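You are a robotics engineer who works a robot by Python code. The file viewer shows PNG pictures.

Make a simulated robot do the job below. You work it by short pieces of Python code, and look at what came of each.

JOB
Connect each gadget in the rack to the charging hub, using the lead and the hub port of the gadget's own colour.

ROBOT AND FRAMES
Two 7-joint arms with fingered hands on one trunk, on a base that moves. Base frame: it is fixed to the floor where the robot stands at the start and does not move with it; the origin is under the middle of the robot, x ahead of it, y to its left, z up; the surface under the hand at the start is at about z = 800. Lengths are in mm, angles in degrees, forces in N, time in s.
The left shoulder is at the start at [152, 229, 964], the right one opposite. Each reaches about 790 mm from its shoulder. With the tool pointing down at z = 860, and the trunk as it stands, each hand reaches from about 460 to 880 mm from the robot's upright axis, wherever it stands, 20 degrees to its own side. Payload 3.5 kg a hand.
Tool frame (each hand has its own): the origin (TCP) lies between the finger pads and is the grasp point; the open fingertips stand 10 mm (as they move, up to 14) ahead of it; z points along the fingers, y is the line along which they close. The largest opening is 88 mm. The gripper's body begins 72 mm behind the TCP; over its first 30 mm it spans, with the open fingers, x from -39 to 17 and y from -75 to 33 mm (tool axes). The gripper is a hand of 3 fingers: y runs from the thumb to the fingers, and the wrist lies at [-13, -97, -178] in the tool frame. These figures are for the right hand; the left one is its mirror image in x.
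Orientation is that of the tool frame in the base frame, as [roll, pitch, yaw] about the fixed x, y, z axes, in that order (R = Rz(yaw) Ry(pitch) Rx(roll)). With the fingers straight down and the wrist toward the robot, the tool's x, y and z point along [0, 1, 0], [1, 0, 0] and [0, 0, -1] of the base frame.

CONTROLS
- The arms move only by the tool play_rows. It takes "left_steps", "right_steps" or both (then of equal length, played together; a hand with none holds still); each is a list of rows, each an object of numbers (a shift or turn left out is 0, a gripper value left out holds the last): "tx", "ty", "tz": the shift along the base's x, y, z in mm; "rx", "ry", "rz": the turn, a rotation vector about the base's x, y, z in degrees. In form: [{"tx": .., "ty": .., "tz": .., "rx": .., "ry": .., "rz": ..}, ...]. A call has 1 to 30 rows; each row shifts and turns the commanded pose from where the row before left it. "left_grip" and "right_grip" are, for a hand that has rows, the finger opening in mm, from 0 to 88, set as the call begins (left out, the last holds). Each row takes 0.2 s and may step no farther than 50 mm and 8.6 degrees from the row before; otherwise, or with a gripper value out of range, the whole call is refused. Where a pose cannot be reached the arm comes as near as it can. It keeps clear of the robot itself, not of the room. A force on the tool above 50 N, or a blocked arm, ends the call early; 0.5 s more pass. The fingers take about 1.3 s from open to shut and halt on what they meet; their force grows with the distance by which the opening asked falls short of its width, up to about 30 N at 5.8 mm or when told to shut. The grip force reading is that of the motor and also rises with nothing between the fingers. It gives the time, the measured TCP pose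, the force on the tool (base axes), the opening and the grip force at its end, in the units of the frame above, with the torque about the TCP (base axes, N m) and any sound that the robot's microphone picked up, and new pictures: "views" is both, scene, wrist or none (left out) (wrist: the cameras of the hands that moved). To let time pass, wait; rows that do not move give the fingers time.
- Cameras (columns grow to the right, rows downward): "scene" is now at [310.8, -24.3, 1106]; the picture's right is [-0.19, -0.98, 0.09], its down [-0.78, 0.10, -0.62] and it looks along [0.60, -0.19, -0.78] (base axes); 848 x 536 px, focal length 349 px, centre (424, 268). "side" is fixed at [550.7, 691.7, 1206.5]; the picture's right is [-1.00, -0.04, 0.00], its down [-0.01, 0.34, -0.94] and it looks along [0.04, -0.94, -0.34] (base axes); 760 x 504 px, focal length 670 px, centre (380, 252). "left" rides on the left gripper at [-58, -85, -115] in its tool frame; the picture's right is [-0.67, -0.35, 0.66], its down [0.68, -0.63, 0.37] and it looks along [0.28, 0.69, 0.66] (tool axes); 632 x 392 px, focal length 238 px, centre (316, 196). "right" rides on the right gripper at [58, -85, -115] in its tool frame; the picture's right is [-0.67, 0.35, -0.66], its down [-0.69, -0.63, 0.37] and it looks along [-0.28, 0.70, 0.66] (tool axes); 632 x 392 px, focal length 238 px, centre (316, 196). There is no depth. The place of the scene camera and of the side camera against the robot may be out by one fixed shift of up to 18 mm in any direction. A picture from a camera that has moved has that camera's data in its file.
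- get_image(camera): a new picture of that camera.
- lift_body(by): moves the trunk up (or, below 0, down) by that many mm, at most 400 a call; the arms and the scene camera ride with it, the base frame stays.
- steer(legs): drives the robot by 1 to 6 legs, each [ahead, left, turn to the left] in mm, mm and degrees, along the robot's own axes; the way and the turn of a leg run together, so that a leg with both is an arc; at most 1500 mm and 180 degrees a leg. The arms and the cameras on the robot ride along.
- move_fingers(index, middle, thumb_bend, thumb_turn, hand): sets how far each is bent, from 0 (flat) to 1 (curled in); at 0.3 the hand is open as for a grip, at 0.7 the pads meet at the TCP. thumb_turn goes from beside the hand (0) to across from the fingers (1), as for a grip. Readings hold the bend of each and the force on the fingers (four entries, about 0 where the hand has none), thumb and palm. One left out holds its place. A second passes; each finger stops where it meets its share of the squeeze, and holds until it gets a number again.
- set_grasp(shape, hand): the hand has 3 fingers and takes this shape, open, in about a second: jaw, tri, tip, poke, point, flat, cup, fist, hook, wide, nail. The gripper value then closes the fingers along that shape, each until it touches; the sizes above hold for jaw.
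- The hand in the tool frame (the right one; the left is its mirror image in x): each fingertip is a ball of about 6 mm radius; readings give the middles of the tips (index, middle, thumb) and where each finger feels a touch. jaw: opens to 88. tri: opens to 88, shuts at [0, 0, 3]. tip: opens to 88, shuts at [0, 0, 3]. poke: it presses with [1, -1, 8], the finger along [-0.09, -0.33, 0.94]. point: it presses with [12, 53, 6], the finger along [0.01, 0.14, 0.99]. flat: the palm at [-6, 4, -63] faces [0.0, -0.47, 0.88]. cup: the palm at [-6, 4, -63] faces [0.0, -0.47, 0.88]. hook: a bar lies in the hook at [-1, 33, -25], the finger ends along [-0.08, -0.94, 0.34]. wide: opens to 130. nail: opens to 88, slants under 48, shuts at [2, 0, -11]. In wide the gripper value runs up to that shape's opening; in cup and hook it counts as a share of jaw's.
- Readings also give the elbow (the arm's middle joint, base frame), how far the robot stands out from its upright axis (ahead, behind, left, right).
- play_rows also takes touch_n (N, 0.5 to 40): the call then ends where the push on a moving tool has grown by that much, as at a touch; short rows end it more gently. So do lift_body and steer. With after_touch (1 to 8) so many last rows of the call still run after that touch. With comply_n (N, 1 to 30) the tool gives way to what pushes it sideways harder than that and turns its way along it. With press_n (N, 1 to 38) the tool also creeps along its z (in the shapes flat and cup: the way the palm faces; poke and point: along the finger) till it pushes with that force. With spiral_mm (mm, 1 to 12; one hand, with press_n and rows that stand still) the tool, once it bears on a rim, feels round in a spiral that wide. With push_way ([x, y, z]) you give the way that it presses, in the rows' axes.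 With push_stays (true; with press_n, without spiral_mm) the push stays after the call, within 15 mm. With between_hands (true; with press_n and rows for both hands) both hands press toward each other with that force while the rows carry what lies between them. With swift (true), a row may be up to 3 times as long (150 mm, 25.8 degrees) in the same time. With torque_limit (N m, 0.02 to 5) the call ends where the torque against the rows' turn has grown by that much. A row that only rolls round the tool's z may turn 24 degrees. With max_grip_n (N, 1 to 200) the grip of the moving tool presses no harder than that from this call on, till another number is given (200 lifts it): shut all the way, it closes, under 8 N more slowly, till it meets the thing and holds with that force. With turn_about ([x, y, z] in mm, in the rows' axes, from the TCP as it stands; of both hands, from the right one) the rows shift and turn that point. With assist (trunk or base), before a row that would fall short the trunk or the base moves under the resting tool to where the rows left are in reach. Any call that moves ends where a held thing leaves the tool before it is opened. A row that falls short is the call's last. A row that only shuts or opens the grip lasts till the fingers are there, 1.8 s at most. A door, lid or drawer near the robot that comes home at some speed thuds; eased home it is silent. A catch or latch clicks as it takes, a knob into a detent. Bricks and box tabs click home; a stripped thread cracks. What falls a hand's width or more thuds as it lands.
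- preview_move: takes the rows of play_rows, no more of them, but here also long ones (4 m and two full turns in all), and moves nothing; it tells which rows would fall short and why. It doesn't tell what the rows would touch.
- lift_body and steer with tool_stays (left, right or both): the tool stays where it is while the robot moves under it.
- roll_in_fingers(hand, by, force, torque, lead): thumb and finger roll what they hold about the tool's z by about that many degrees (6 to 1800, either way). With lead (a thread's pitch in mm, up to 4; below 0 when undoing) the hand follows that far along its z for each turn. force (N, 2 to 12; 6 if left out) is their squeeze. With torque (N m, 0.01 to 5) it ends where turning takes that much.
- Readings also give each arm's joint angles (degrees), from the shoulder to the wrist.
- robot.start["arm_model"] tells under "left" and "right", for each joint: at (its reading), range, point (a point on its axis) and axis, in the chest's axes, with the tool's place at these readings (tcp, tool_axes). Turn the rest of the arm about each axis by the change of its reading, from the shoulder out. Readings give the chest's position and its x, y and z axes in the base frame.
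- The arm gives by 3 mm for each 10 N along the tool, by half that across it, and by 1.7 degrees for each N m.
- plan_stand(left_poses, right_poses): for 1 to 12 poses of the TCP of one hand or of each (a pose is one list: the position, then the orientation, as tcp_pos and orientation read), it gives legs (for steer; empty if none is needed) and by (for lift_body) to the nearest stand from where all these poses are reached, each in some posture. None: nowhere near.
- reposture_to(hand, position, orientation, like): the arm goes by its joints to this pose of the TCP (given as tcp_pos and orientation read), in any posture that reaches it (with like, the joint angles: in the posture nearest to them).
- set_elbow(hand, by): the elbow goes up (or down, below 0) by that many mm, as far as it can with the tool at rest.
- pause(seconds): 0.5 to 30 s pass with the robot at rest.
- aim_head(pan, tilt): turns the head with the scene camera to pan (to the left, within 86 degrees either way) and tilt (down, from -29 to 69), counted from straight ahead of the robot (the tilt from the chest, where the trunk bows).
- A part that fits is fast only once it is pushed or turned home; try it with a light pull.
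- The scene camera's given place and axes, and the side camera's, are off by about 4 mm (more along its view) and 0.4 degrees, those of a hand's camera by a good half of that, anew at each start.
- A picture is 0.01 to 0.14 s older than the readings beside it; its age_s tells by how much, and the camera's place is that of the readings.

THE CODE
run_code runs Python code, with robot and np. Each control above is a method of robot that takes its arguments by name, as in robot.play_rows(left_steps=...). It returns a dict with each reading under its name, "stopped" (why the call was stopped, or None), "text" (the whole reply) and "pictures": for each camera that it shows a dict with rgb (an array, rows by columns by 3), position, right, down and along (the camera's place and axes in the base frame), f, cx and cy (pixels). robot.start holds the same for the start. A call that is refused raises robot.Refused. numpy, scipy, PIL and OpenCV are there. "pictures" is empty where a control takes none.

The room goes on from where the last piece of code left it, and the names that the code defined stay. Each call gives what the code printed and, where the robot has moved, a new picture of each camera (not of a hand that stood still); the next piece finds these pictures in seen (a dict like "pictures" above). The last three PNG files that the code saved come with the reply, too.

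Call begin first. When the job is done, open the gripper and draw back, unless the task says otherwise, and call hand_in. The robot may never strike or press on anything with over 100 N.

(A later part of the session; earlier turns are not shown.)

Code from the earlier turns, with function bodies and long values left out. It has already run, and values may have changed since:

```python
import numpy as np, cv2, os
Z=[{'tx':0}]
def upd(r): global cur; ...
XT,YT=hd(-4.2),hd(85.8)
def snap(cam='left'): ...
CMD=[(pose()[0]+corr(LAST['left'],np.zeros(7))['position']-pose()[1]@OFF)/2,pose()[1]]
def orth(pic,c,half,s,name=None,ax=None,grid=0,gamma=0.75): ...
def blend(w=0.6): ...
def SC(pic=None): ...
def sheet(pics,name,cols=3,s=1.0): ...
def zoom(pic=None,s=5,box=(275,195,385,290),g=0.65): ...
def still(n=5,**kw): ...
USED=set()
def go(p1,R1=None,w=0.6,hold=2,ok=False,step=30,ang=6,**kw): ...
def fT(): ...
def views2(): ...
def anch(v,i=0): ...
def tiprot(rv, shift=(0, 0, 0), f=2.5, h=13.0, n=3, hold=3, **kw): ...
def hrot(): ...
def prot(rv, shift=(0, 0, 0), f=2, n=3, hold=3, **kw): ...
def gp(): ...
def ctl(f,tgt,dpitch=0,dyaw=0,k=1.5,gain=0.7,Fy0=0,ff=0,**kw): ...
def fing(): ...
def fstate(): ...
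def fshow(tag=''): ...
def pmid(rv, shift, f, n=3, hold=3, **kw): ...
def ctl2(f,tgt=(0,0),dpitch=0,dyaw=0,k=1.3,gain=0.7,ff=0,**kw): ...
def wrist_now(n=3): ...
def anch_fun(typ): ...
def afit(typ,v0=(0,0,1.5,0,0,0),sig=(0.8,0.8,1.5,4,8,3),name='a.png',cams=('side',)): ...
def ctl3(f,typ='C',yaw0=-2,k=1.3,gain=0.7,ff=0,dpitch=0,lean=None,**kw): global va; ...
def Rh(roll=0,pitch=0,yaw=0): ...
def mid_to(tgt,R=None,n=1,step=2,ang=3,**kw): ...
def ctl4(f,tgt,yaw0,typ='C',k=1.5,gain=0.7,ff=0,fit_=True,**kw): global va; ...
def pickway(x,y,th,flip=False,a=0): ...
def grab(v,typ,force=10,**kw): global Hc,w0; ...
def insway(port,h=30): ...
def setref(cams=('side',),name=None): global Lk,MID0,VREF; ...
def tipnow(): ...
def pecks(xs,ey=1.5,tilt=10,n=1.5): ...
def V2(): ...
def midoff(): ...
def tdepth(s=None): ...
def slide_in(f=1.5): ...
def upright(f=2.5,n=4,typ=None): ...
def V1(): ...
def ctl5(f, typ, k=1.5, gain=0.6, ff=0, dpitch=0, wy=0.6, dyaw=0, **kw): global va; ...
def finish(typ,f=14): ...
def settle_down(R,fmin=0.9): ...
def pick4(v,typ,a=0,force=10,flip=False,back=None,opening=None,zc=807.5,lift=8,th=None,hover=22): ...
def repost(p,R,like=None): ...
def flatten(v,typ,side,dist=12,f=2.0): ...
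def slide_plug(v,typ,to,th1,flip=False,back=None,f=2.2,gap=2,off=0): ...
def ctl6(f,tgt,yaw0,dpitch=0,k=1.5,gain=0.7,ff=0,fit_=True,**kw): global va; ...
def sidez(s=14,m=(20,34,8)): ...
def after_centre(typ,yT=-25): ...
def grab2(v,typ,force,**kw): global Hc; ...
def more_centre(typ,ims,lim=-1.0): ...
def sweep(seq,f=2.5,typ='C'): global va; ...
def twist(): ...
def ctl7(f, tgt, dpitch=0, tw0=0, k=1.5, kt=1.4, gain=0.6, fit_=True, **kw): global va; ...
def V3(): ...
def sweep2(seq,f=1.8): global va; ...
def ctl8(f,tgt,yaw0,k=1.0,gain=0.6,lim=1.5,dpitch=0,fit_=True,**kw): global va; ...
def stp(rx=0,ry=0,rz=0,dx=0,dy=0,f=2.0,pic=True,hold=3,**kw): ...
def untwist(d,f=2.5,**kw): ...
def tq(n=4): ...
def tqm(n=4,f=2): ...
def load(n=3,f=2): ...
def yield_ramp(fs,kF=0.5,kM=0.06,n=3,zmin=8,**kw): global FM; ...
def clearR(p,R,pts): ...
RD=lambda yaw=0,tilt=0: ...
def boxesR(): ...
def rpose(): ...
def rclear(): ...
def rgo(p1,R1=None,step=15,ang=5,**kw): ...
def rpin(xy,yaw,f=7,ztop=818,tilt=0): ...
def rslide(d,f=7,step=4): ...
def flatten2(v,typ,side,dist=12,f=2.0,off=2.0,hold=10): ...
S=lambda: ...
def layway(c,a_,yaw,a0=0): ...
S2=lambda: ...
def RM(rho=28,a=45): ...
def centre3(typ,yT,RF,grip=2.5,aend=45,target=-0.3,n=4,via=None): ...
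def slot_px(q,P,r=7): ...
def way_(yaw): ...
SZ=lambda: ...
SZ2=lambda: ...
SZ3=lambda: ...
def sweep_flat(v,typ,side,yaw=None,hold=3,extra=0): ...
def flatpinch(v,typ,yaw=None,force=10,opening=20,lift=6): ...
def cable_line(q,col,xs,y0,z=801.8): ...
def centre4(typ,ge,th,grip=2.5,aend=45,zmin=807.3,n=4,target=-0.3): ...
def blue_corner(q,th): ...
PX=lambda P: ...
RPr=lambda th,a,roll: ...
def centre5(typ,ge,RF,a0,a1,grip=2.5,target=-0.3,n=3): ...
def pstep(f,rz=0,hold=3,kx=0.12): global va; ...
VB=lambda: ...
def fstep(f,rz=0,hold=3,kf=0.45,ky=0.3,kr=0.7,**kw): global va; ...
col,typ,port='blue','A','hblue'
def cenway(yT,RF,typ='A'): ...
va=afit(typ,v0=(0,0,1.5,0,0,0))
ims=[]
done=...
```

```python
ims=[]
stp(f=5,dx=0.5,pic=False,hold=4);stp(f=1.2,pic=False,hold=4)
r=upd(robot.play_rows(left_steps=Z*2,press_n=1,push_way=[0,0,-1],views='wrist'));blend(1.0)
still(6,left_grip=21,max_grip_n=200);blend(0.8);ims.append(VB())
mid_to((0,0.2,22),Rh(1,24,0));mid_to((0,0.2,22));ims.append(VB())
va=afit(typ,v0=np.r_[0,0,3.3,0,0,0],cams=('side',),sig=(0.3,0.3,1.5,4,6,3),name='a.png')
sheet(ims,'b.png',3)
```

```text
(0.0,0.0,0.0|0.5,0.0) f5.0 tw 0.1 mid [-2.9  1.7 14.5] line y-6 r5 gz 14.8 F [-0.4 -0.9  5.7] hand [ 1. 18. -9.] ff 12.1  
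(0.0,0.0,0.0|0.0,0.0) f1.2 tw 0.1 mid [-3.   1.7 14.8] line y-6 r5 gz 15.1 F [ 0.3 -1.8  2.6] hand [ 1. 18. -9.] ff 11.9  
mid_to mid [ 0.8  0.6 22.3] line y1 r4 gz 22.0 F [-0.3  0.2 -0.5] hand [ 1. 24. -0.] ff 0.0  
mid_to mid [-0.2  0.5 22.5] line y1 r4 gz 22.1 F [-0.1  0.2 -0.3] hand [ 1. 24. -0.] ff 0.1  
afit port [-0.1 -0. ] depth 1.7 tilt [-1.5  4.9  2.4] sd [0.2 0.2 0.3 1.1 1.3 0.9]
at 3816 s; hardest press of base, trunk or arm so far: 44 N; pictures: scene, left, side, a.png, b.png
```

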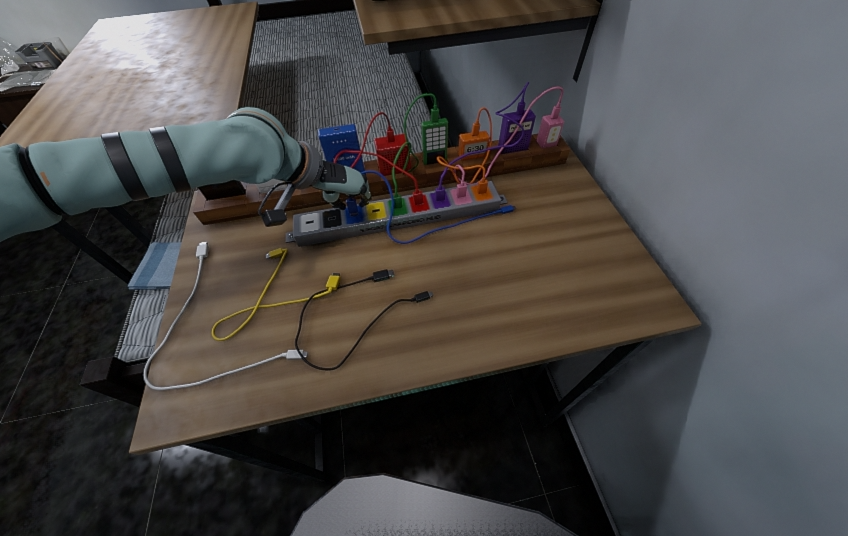

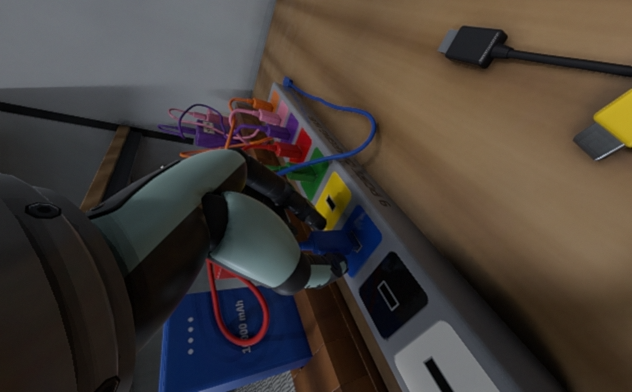

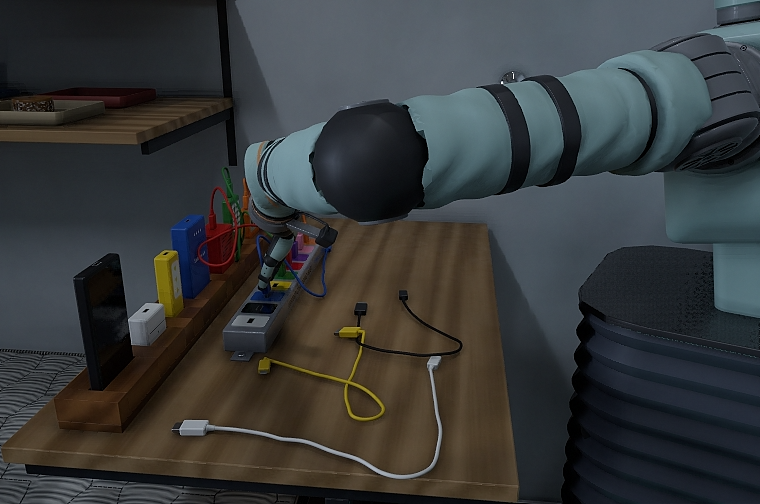

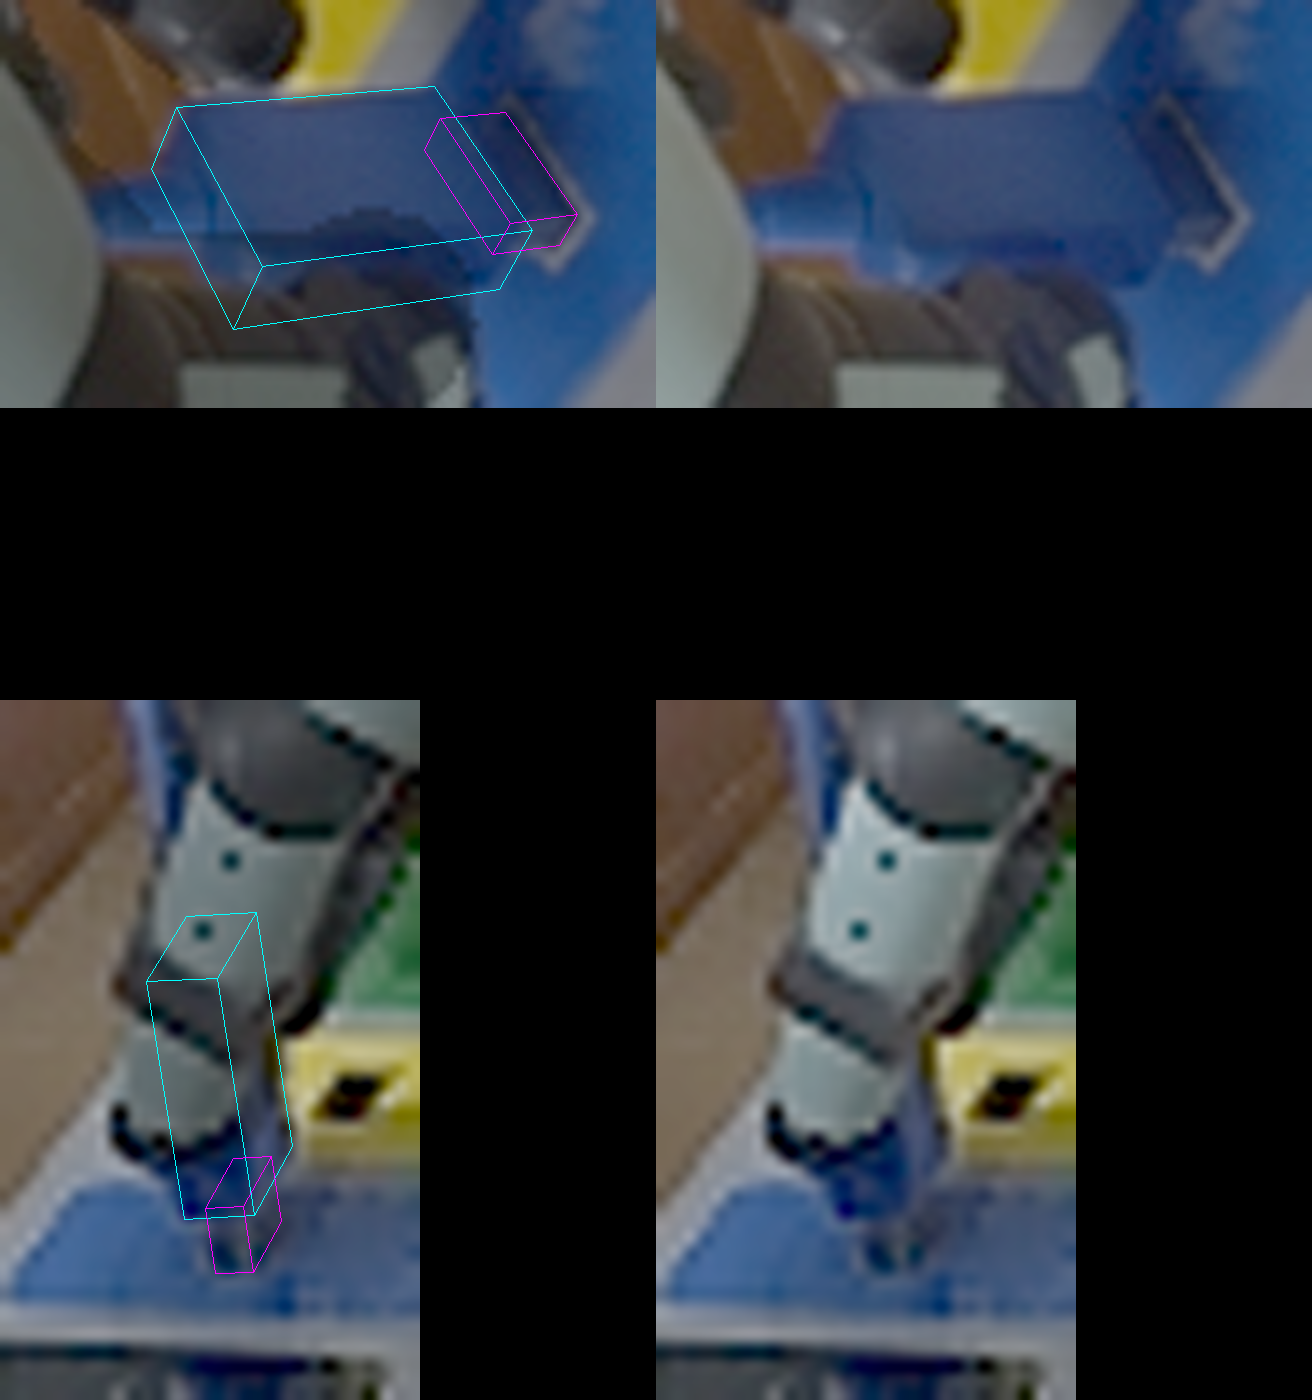

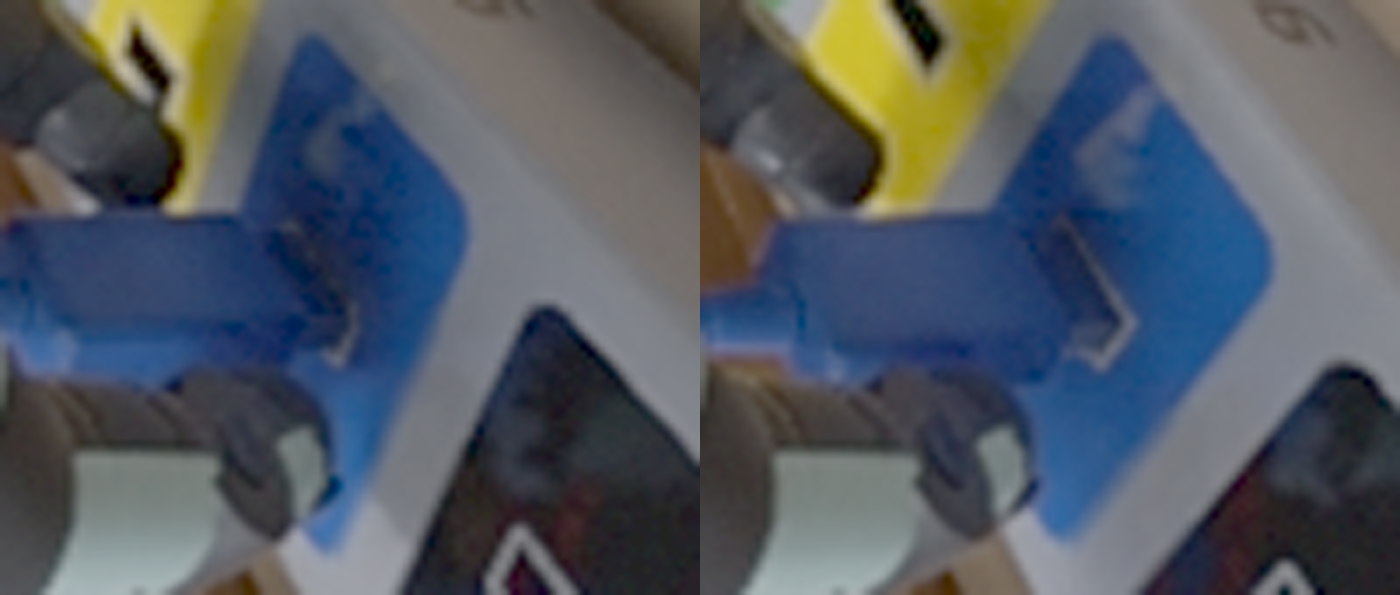

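```python
ims=[]
mid_to((1.6,0.4,22));still(8,left_grip=0,max_grip_n=12);s=fshow('closed');print(cur['left_fingertips'],cur['left_touch'])
va=afit(typ,v0=np.r_[0,0,2,0,4,0],sig=(0.3,0.3,1.5,4,6,3),name='a.png');ims.extend(V1())
for f in (3,6,9,11.5,13.3):
    done=ctl5(f,typ,wy=0.3,gain=0.5)
    if done or abs(va[4])>9 or abs(va[3])>7: break
sheet(ims,'b.png',3);print(done)
```

```text
mid_to mid [ 1.6 -1.  21.8] line y1 r4 gz 21.5 F [-0.1  0.4  0.1] hand [ 1. 24. -0.] ff 0.1  
closed mid [ 2.8  0.6 21.3] line y3 r3 gz 21.4 F [0.  0.2 0.2] hand [ 1. 24. -0.] ff 12.6  
[[0.8, 10.1, 3.9], [6.8, -1.7, -49.7], [0.0, -14.1, 2.7]] [[0.2, 6.7, 4.0], None, [-0.2, -9.4, 2.5]]
afit port [-0.  0.] depth 1.3 tilt [-2.5  1.7  0.9] sd [0.2 0.2 0.3 0.9 1.  1. ]
f3.0 mid [ 3.1 -0.6 20.1] line y3 r4 gz 20.2 F [0.4 0.4 3. ] hand [ 2. 24. -0.] ff 12.7  
afit port [-0. -0.] depth 0.7 tilt [-2.5 -0.7 -1.2] sd [0.2 0.2 0.3 0.9 1.  1. ]
f6.0 mid [ 3.1 -0.6 20. ] line y-1 r6 gz 19.8 F [0.3 0.6 5.8] hand [ 3. 24.  1.] ff 12.9  
afit port [-0.   0.1] depth 0.4 tilt [-2.1 -1.8 -1.2] sd [0.2 0.2 0.3 0.9 0.9 1.1]
f9.0 mid [ 3.  -2.5 17.1] line y-2 r5 gz 18.1 F [0.7 0.4 8.4] hand [ 4. 24.  1.] ff 11.9  
afit port [ 0. -0.] depth 0.6 tilt [-0.5 -3.5 -0.6] sd [0.2 0.2 0.3 0.8 0.9 1.1]
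f11.5 mid [ 1.9 -2.3 17.1] line y1 r10 gz 17.3 F [-0.   0.3 10.4] hand [ 5. 24.  2.] ff 12.6  
afit port [0.1 0. ] depth 0.5 tilt [-1.1 -5.5 -0.7] sd [0.2 0.2 0.4 0.7 0.8 1.2]
f13.3 mid [ 2.2 -2.4 16.4] line y1 r11 gz 16.6 F [-0.5  0.4 12.9] hand [ 6. 24.  2.] ff 12.1  
afit port [-0.1 -0. ] depth 0.4 tilt [-1.4 -6.  -0.9] sd [0.2 0.2 0.3 0.7 0.8 1.1]
False
at 3826 s; hardest press of base, trunk or arm so far: 44 N; pictures: scene, left, side, a.png, b.png
```

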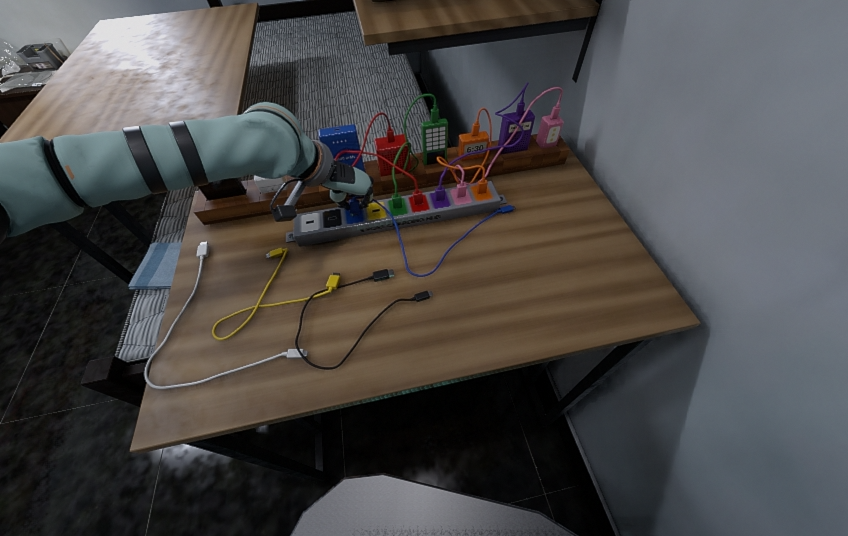

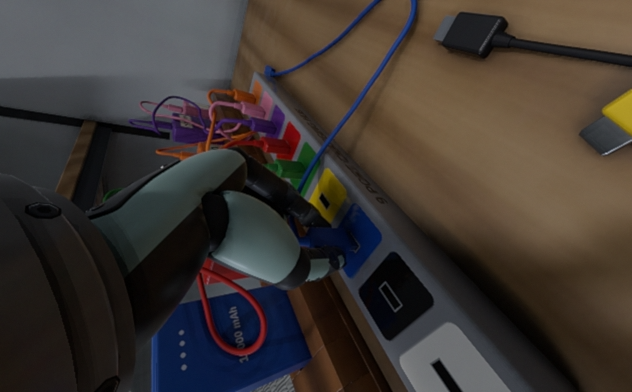

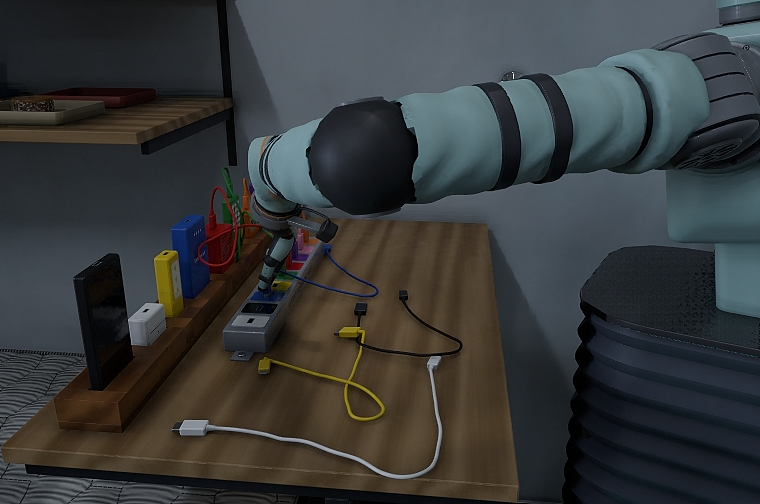

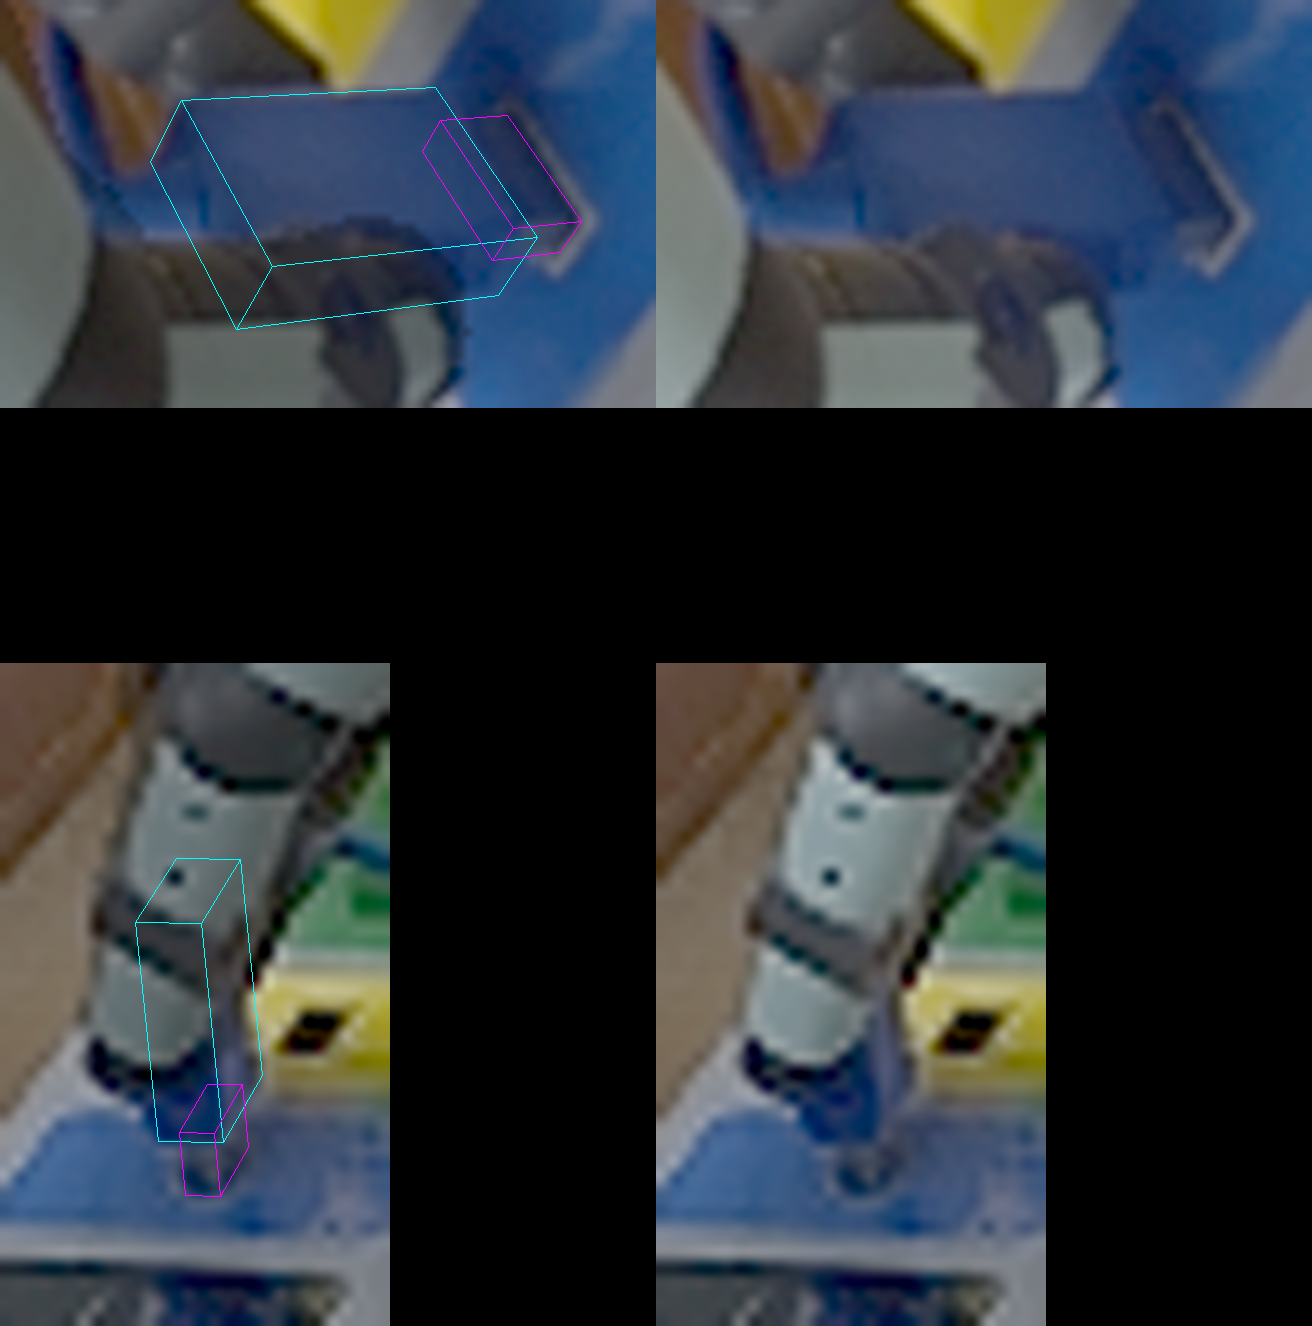

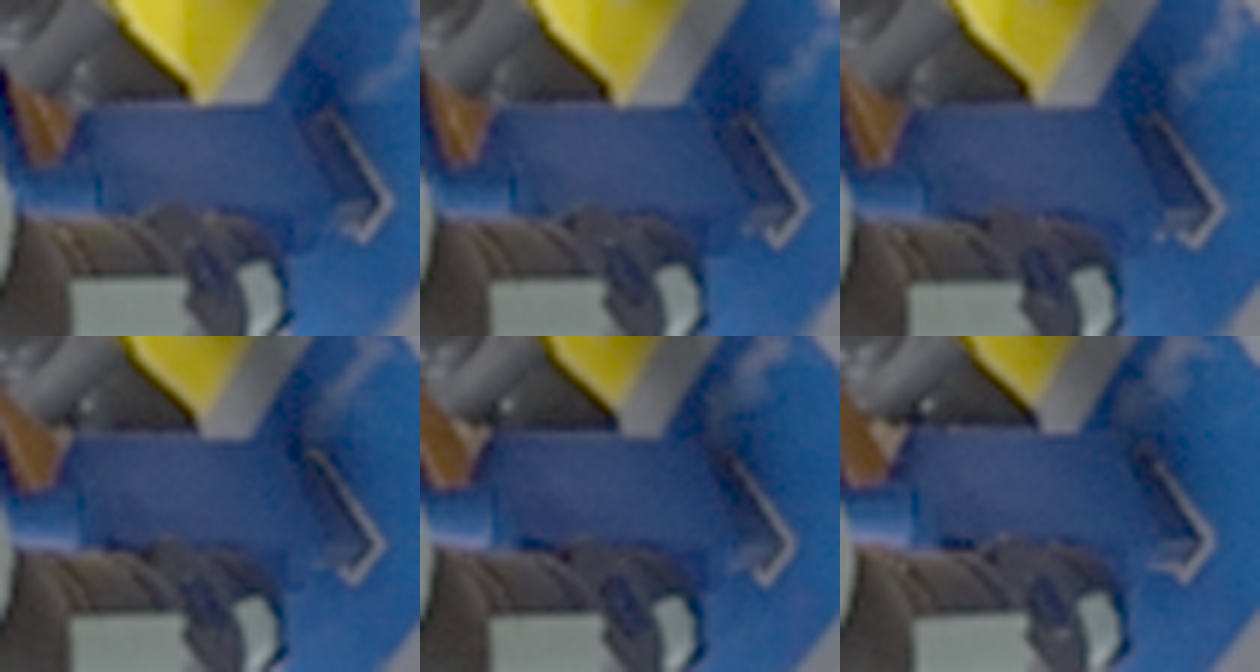

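```python
ims=[]
for f in (6,4,4,5):
    done=ctl6(f,(0.8,1.0),0,fit_=False,k=1.2,ff=-1.0)
    if done: break
va=afit(typ,v0=np.r_[0,0,3,0,0,0],sig=(0.3,0.3,1.5,4,6,3),name='a.png')
sheet(ims,'b.png',4);print(done)
```

```text
f6.0 mid [ 1.8 -2.1 17.3] line y-2 r9 gz 17.4 F [-0.3 -1.   5.4] hand [ 4. 24.  1.] ff 13.4  
f4.0 mid [ 1.8 -1.6 16.3] line y-1 r5 gz 16.4 F [ 0.1 -1.2  4. ] hand [ 0. 24.  1.] ff 13.4  
f4.0 mid [ 2.4  0.  16.3] line y-1 r1 gz 16.4 F [-0.4 -1.2  4.1] hand [-3. 24.  1.] ff 13.6  
f5.0 mid [ 1.   0.6 15.6] line y-0 r-2 gz 15.7 F [ 0.2 -0.9  4.9] hand [-7. 24.  1.] ff 13.3  
afit port [0.1 0.2] depth 3.0 tilt [-8.1 -4.9 -1.3] sd [0.2 0.2 0.3 0.9 1.  1. ]
False
at 3832 s; hardest press of base, trunk or arm so far: 44 N; pictures: scene, left, side, a.png, b.png
```

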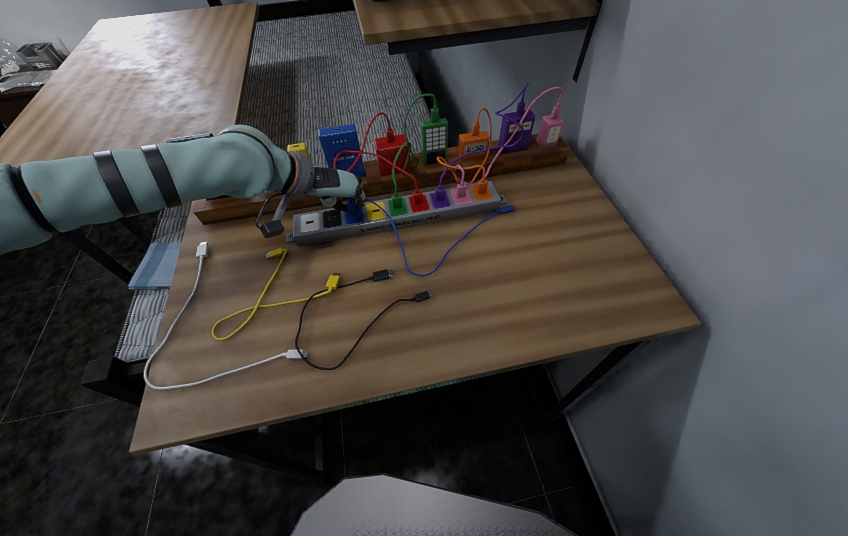

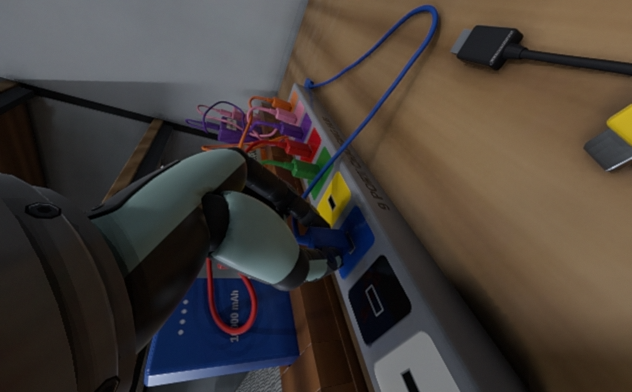

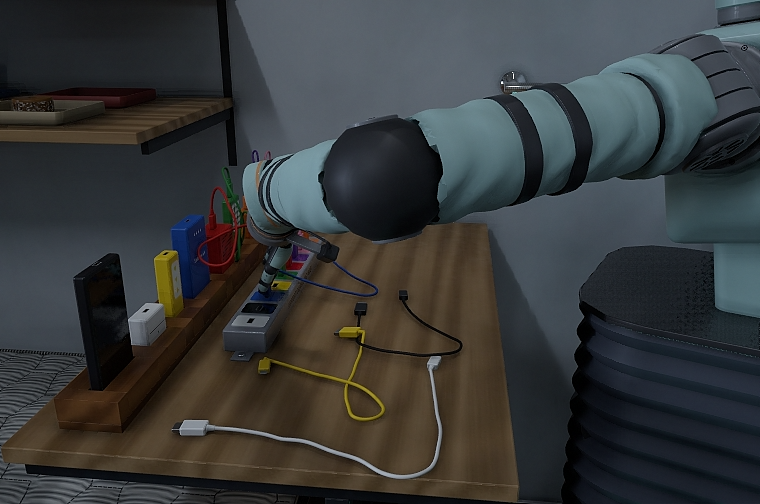

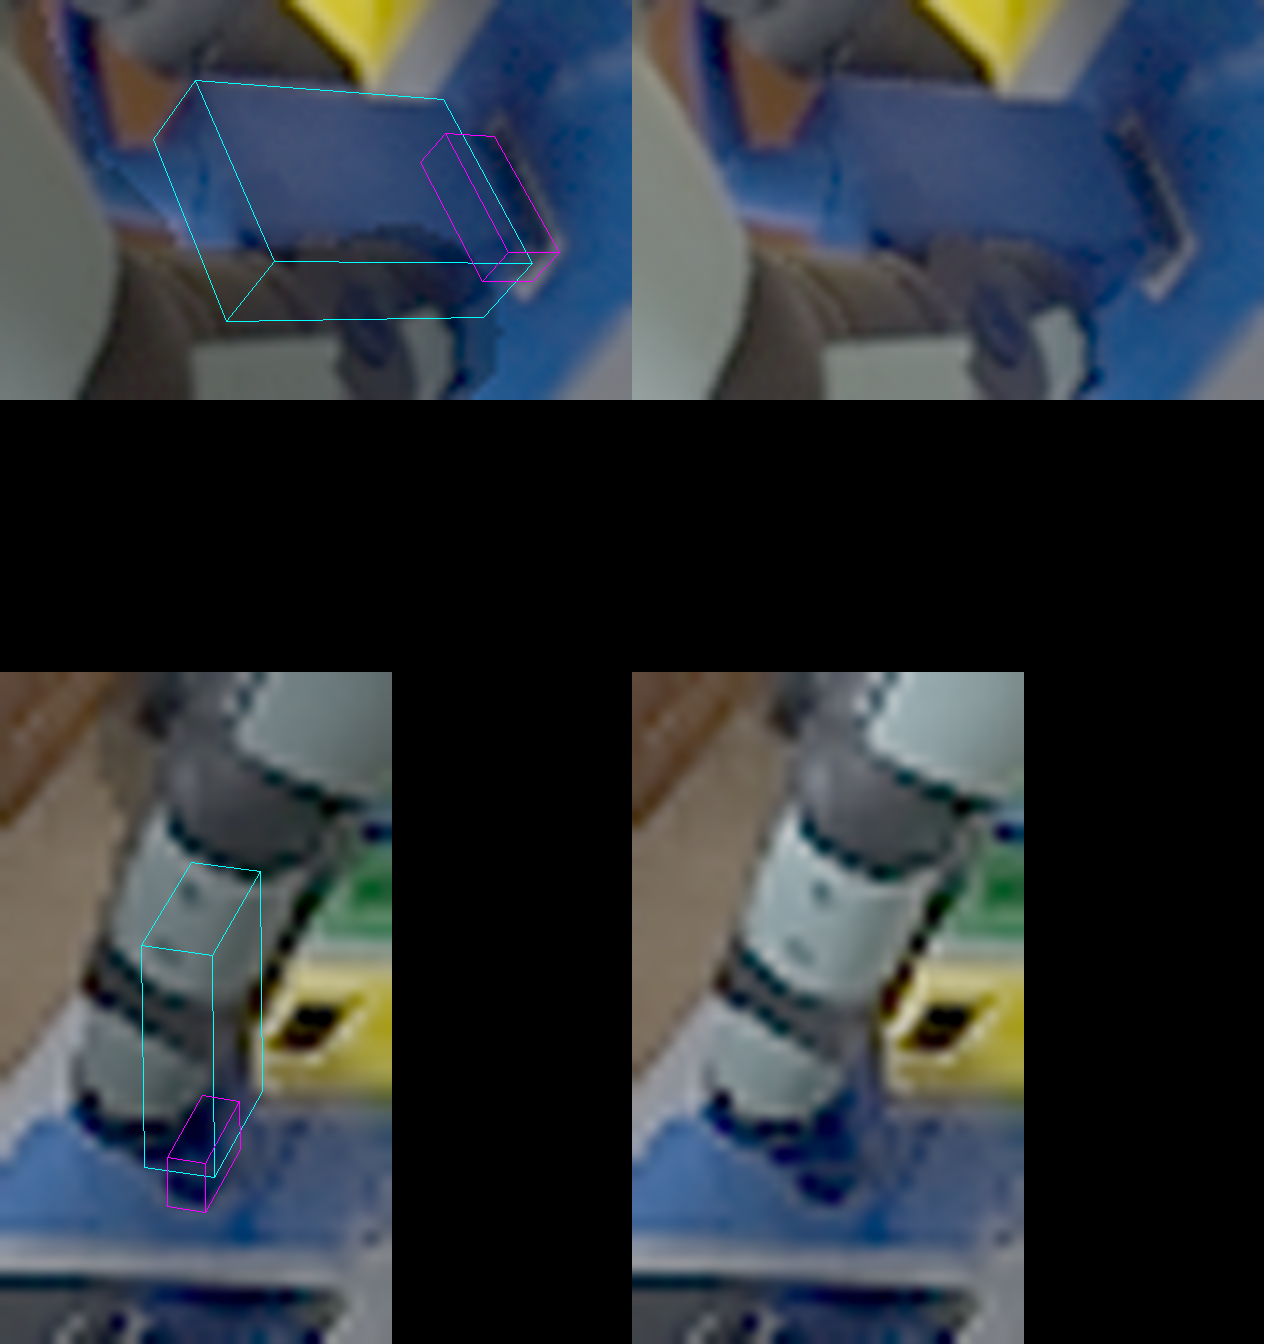

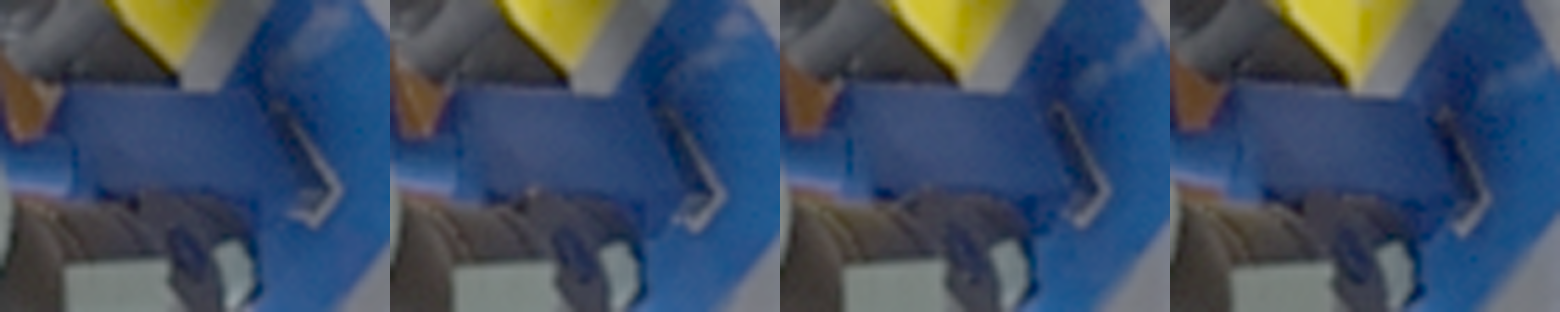

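```python
ims=[]
for f in (8,10.5,12.5,14,15):
    done=ctl6(f,(1.3,0.3),0,fit_=False,k=1.5,gain=0.5)
    if done or fstate()['mid'][2]<9.5: break
sheet(ims,'b.png',3);print(done)
```

```text
f8.0 mid [ 1.6  0.9 15.8] line y-3 r-3 gz 15.9 F [-0.1  0.4  7.6] hand [-8. 24.  0.] ff 13.0  
f10.5 mid [ 1.4  0.2 13.5] line y-3 r0 gz 13.1 F [ 0.3 -0.2  8.3] hand [-7. 24.  3.] ff 13.5  
f12.5 mid [ 0.9  1.8 11.9] line y-1 r0 gz 11.6 F [ 0.1  0.5 11. ] hand [-8. 24.  5.] ff 14.0  ['heard: snap']
True
at 3836 s; hardest press of base, trunk or arm so far: 44 N; pictures: scene, left, side, b.png
```

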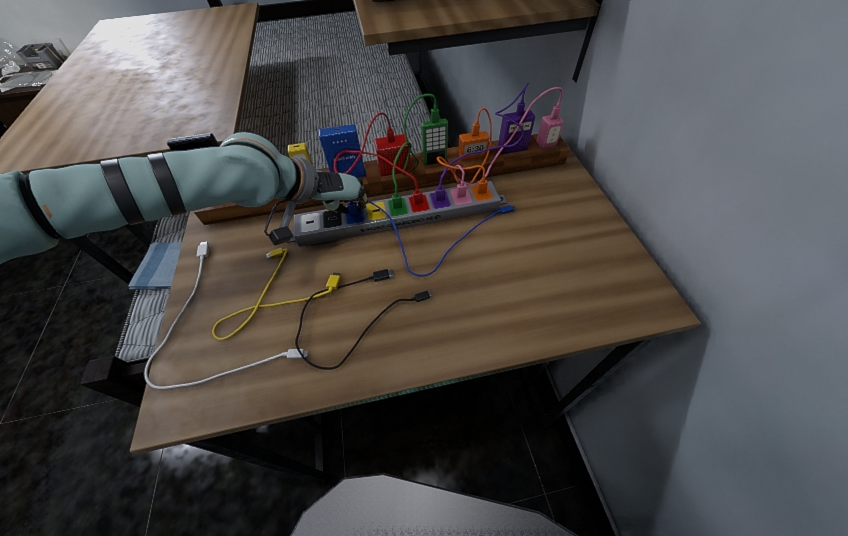

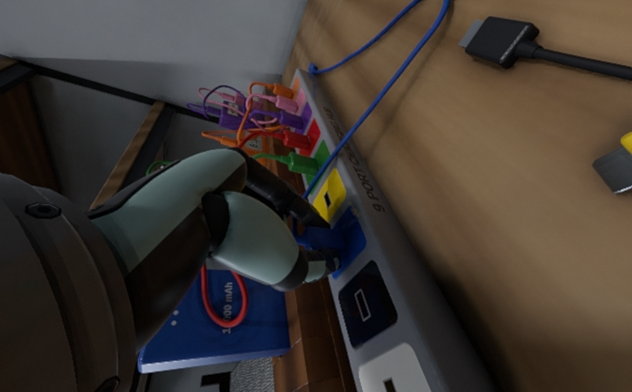

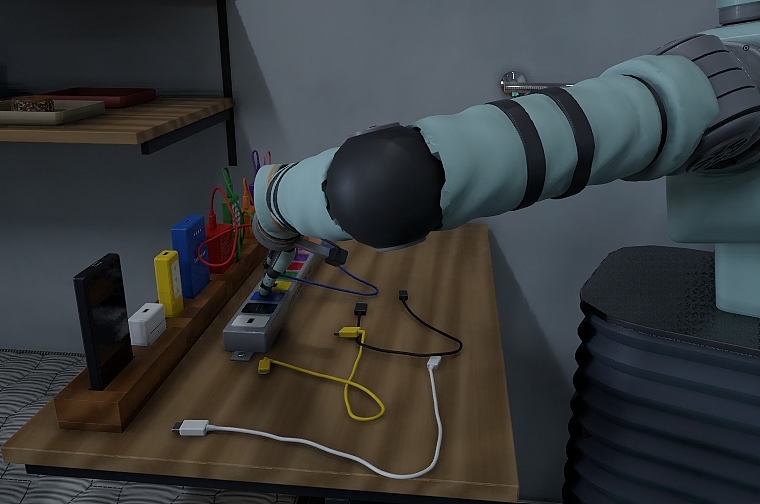

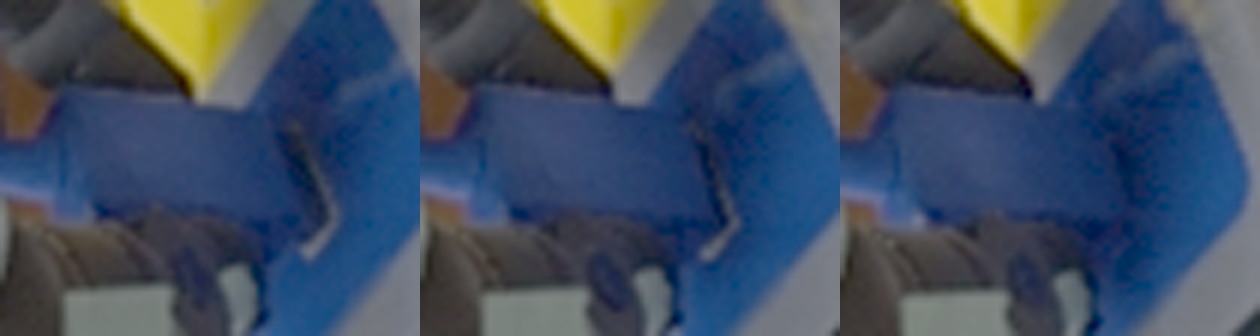

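```python
pmid([0,0,0],[0,0,0],14,n=1,hold=4);fshow('home')
pmid(XT*2,[0,0,0],4,n=1,hold=4)
r=upd(robot.play_rows(left_steps=Z*6,press_n=1,push_way=[0,0,-1],views='wrist'));blend(1.0)
still(6,left_grip=27,max_grip_n=200);blend(0.8);USED.add(port)
go(CMD[0]-CMD[1][:,2]*14,step=3);print(fT(),cur['left_finger forces'])
sheet([zoom(snap('scene'),6,(310,150,430,260),0.6),zoom(snap('side'),6,(230,210,350,320),0.6)],'a.png',2)
```

```text
home mid [ 0.5  2.  11.1] line y-1 r0 gz 10.8 F [-0.6 -0.  13.3] hand [-8. 24.  5.] ff 14.0  
[ 0.13 -0.06  0.13] [0.0, 0.1, 0.0, 0.0, 0.0, 0.0]
at 3844 s; hardest press of base, trunk or arm so far: 44 N; pictures: scene, left, side, a.png
```

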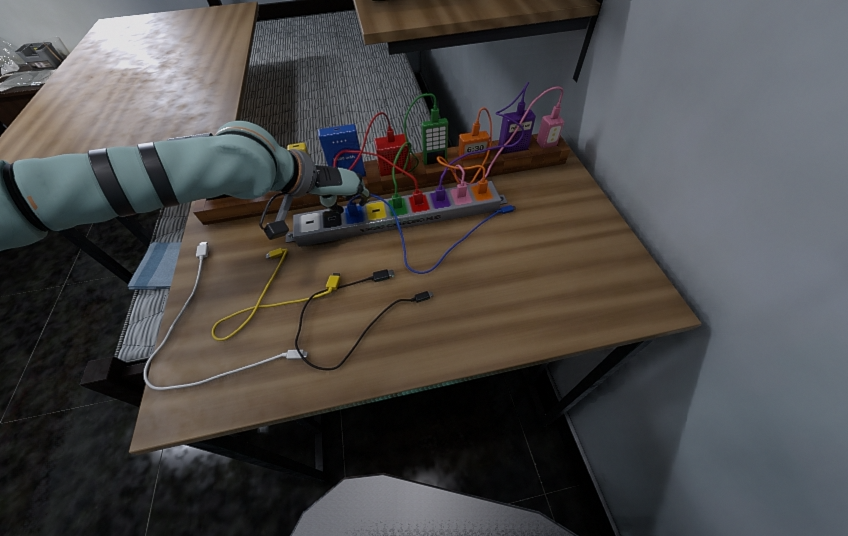

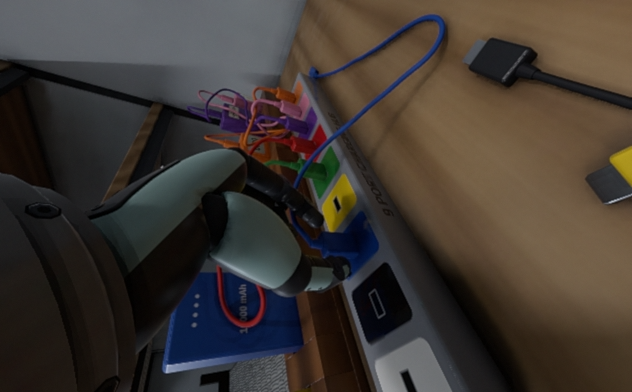

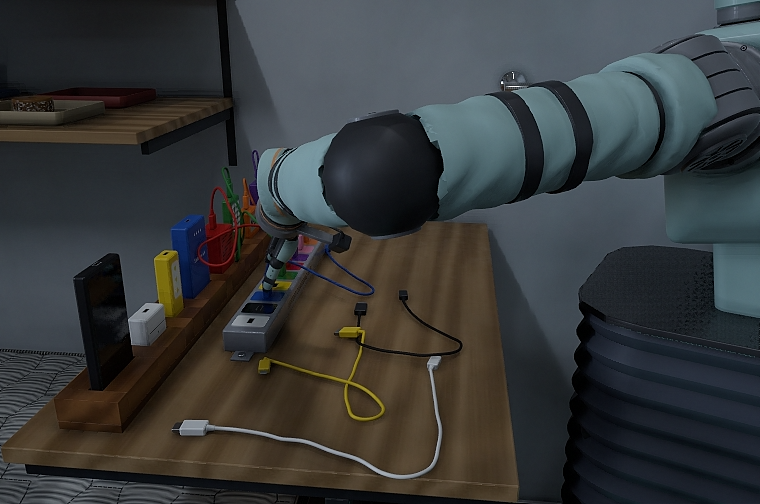

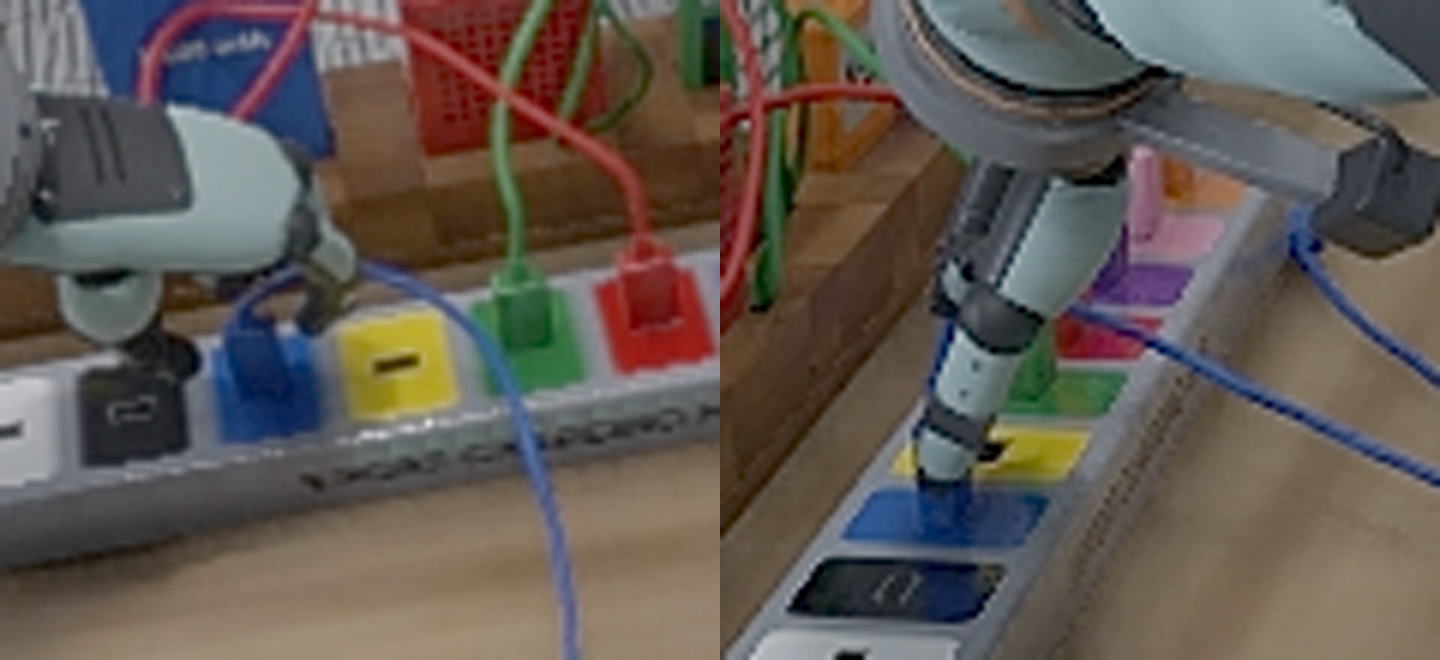

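```python
go(CMD[0]-CMD[1][:,2]*45+[0,0,10],step=8);go(CMD[0]+[-40,0,30],step=10)
sheet([orth(SC(snap('scene')),np.array([640,-330,801.]),(150,200),2.5,grid=50),zoom(snap('side'),6,(230,210,400,330),0.6)],'a.png',2);print(fT())
```

```text
[-0.04  0.6   0.15]
at 3847 s; hardest press of base, trunk or arm so far: 44 N; pictures: scene, left, side, a.png
```

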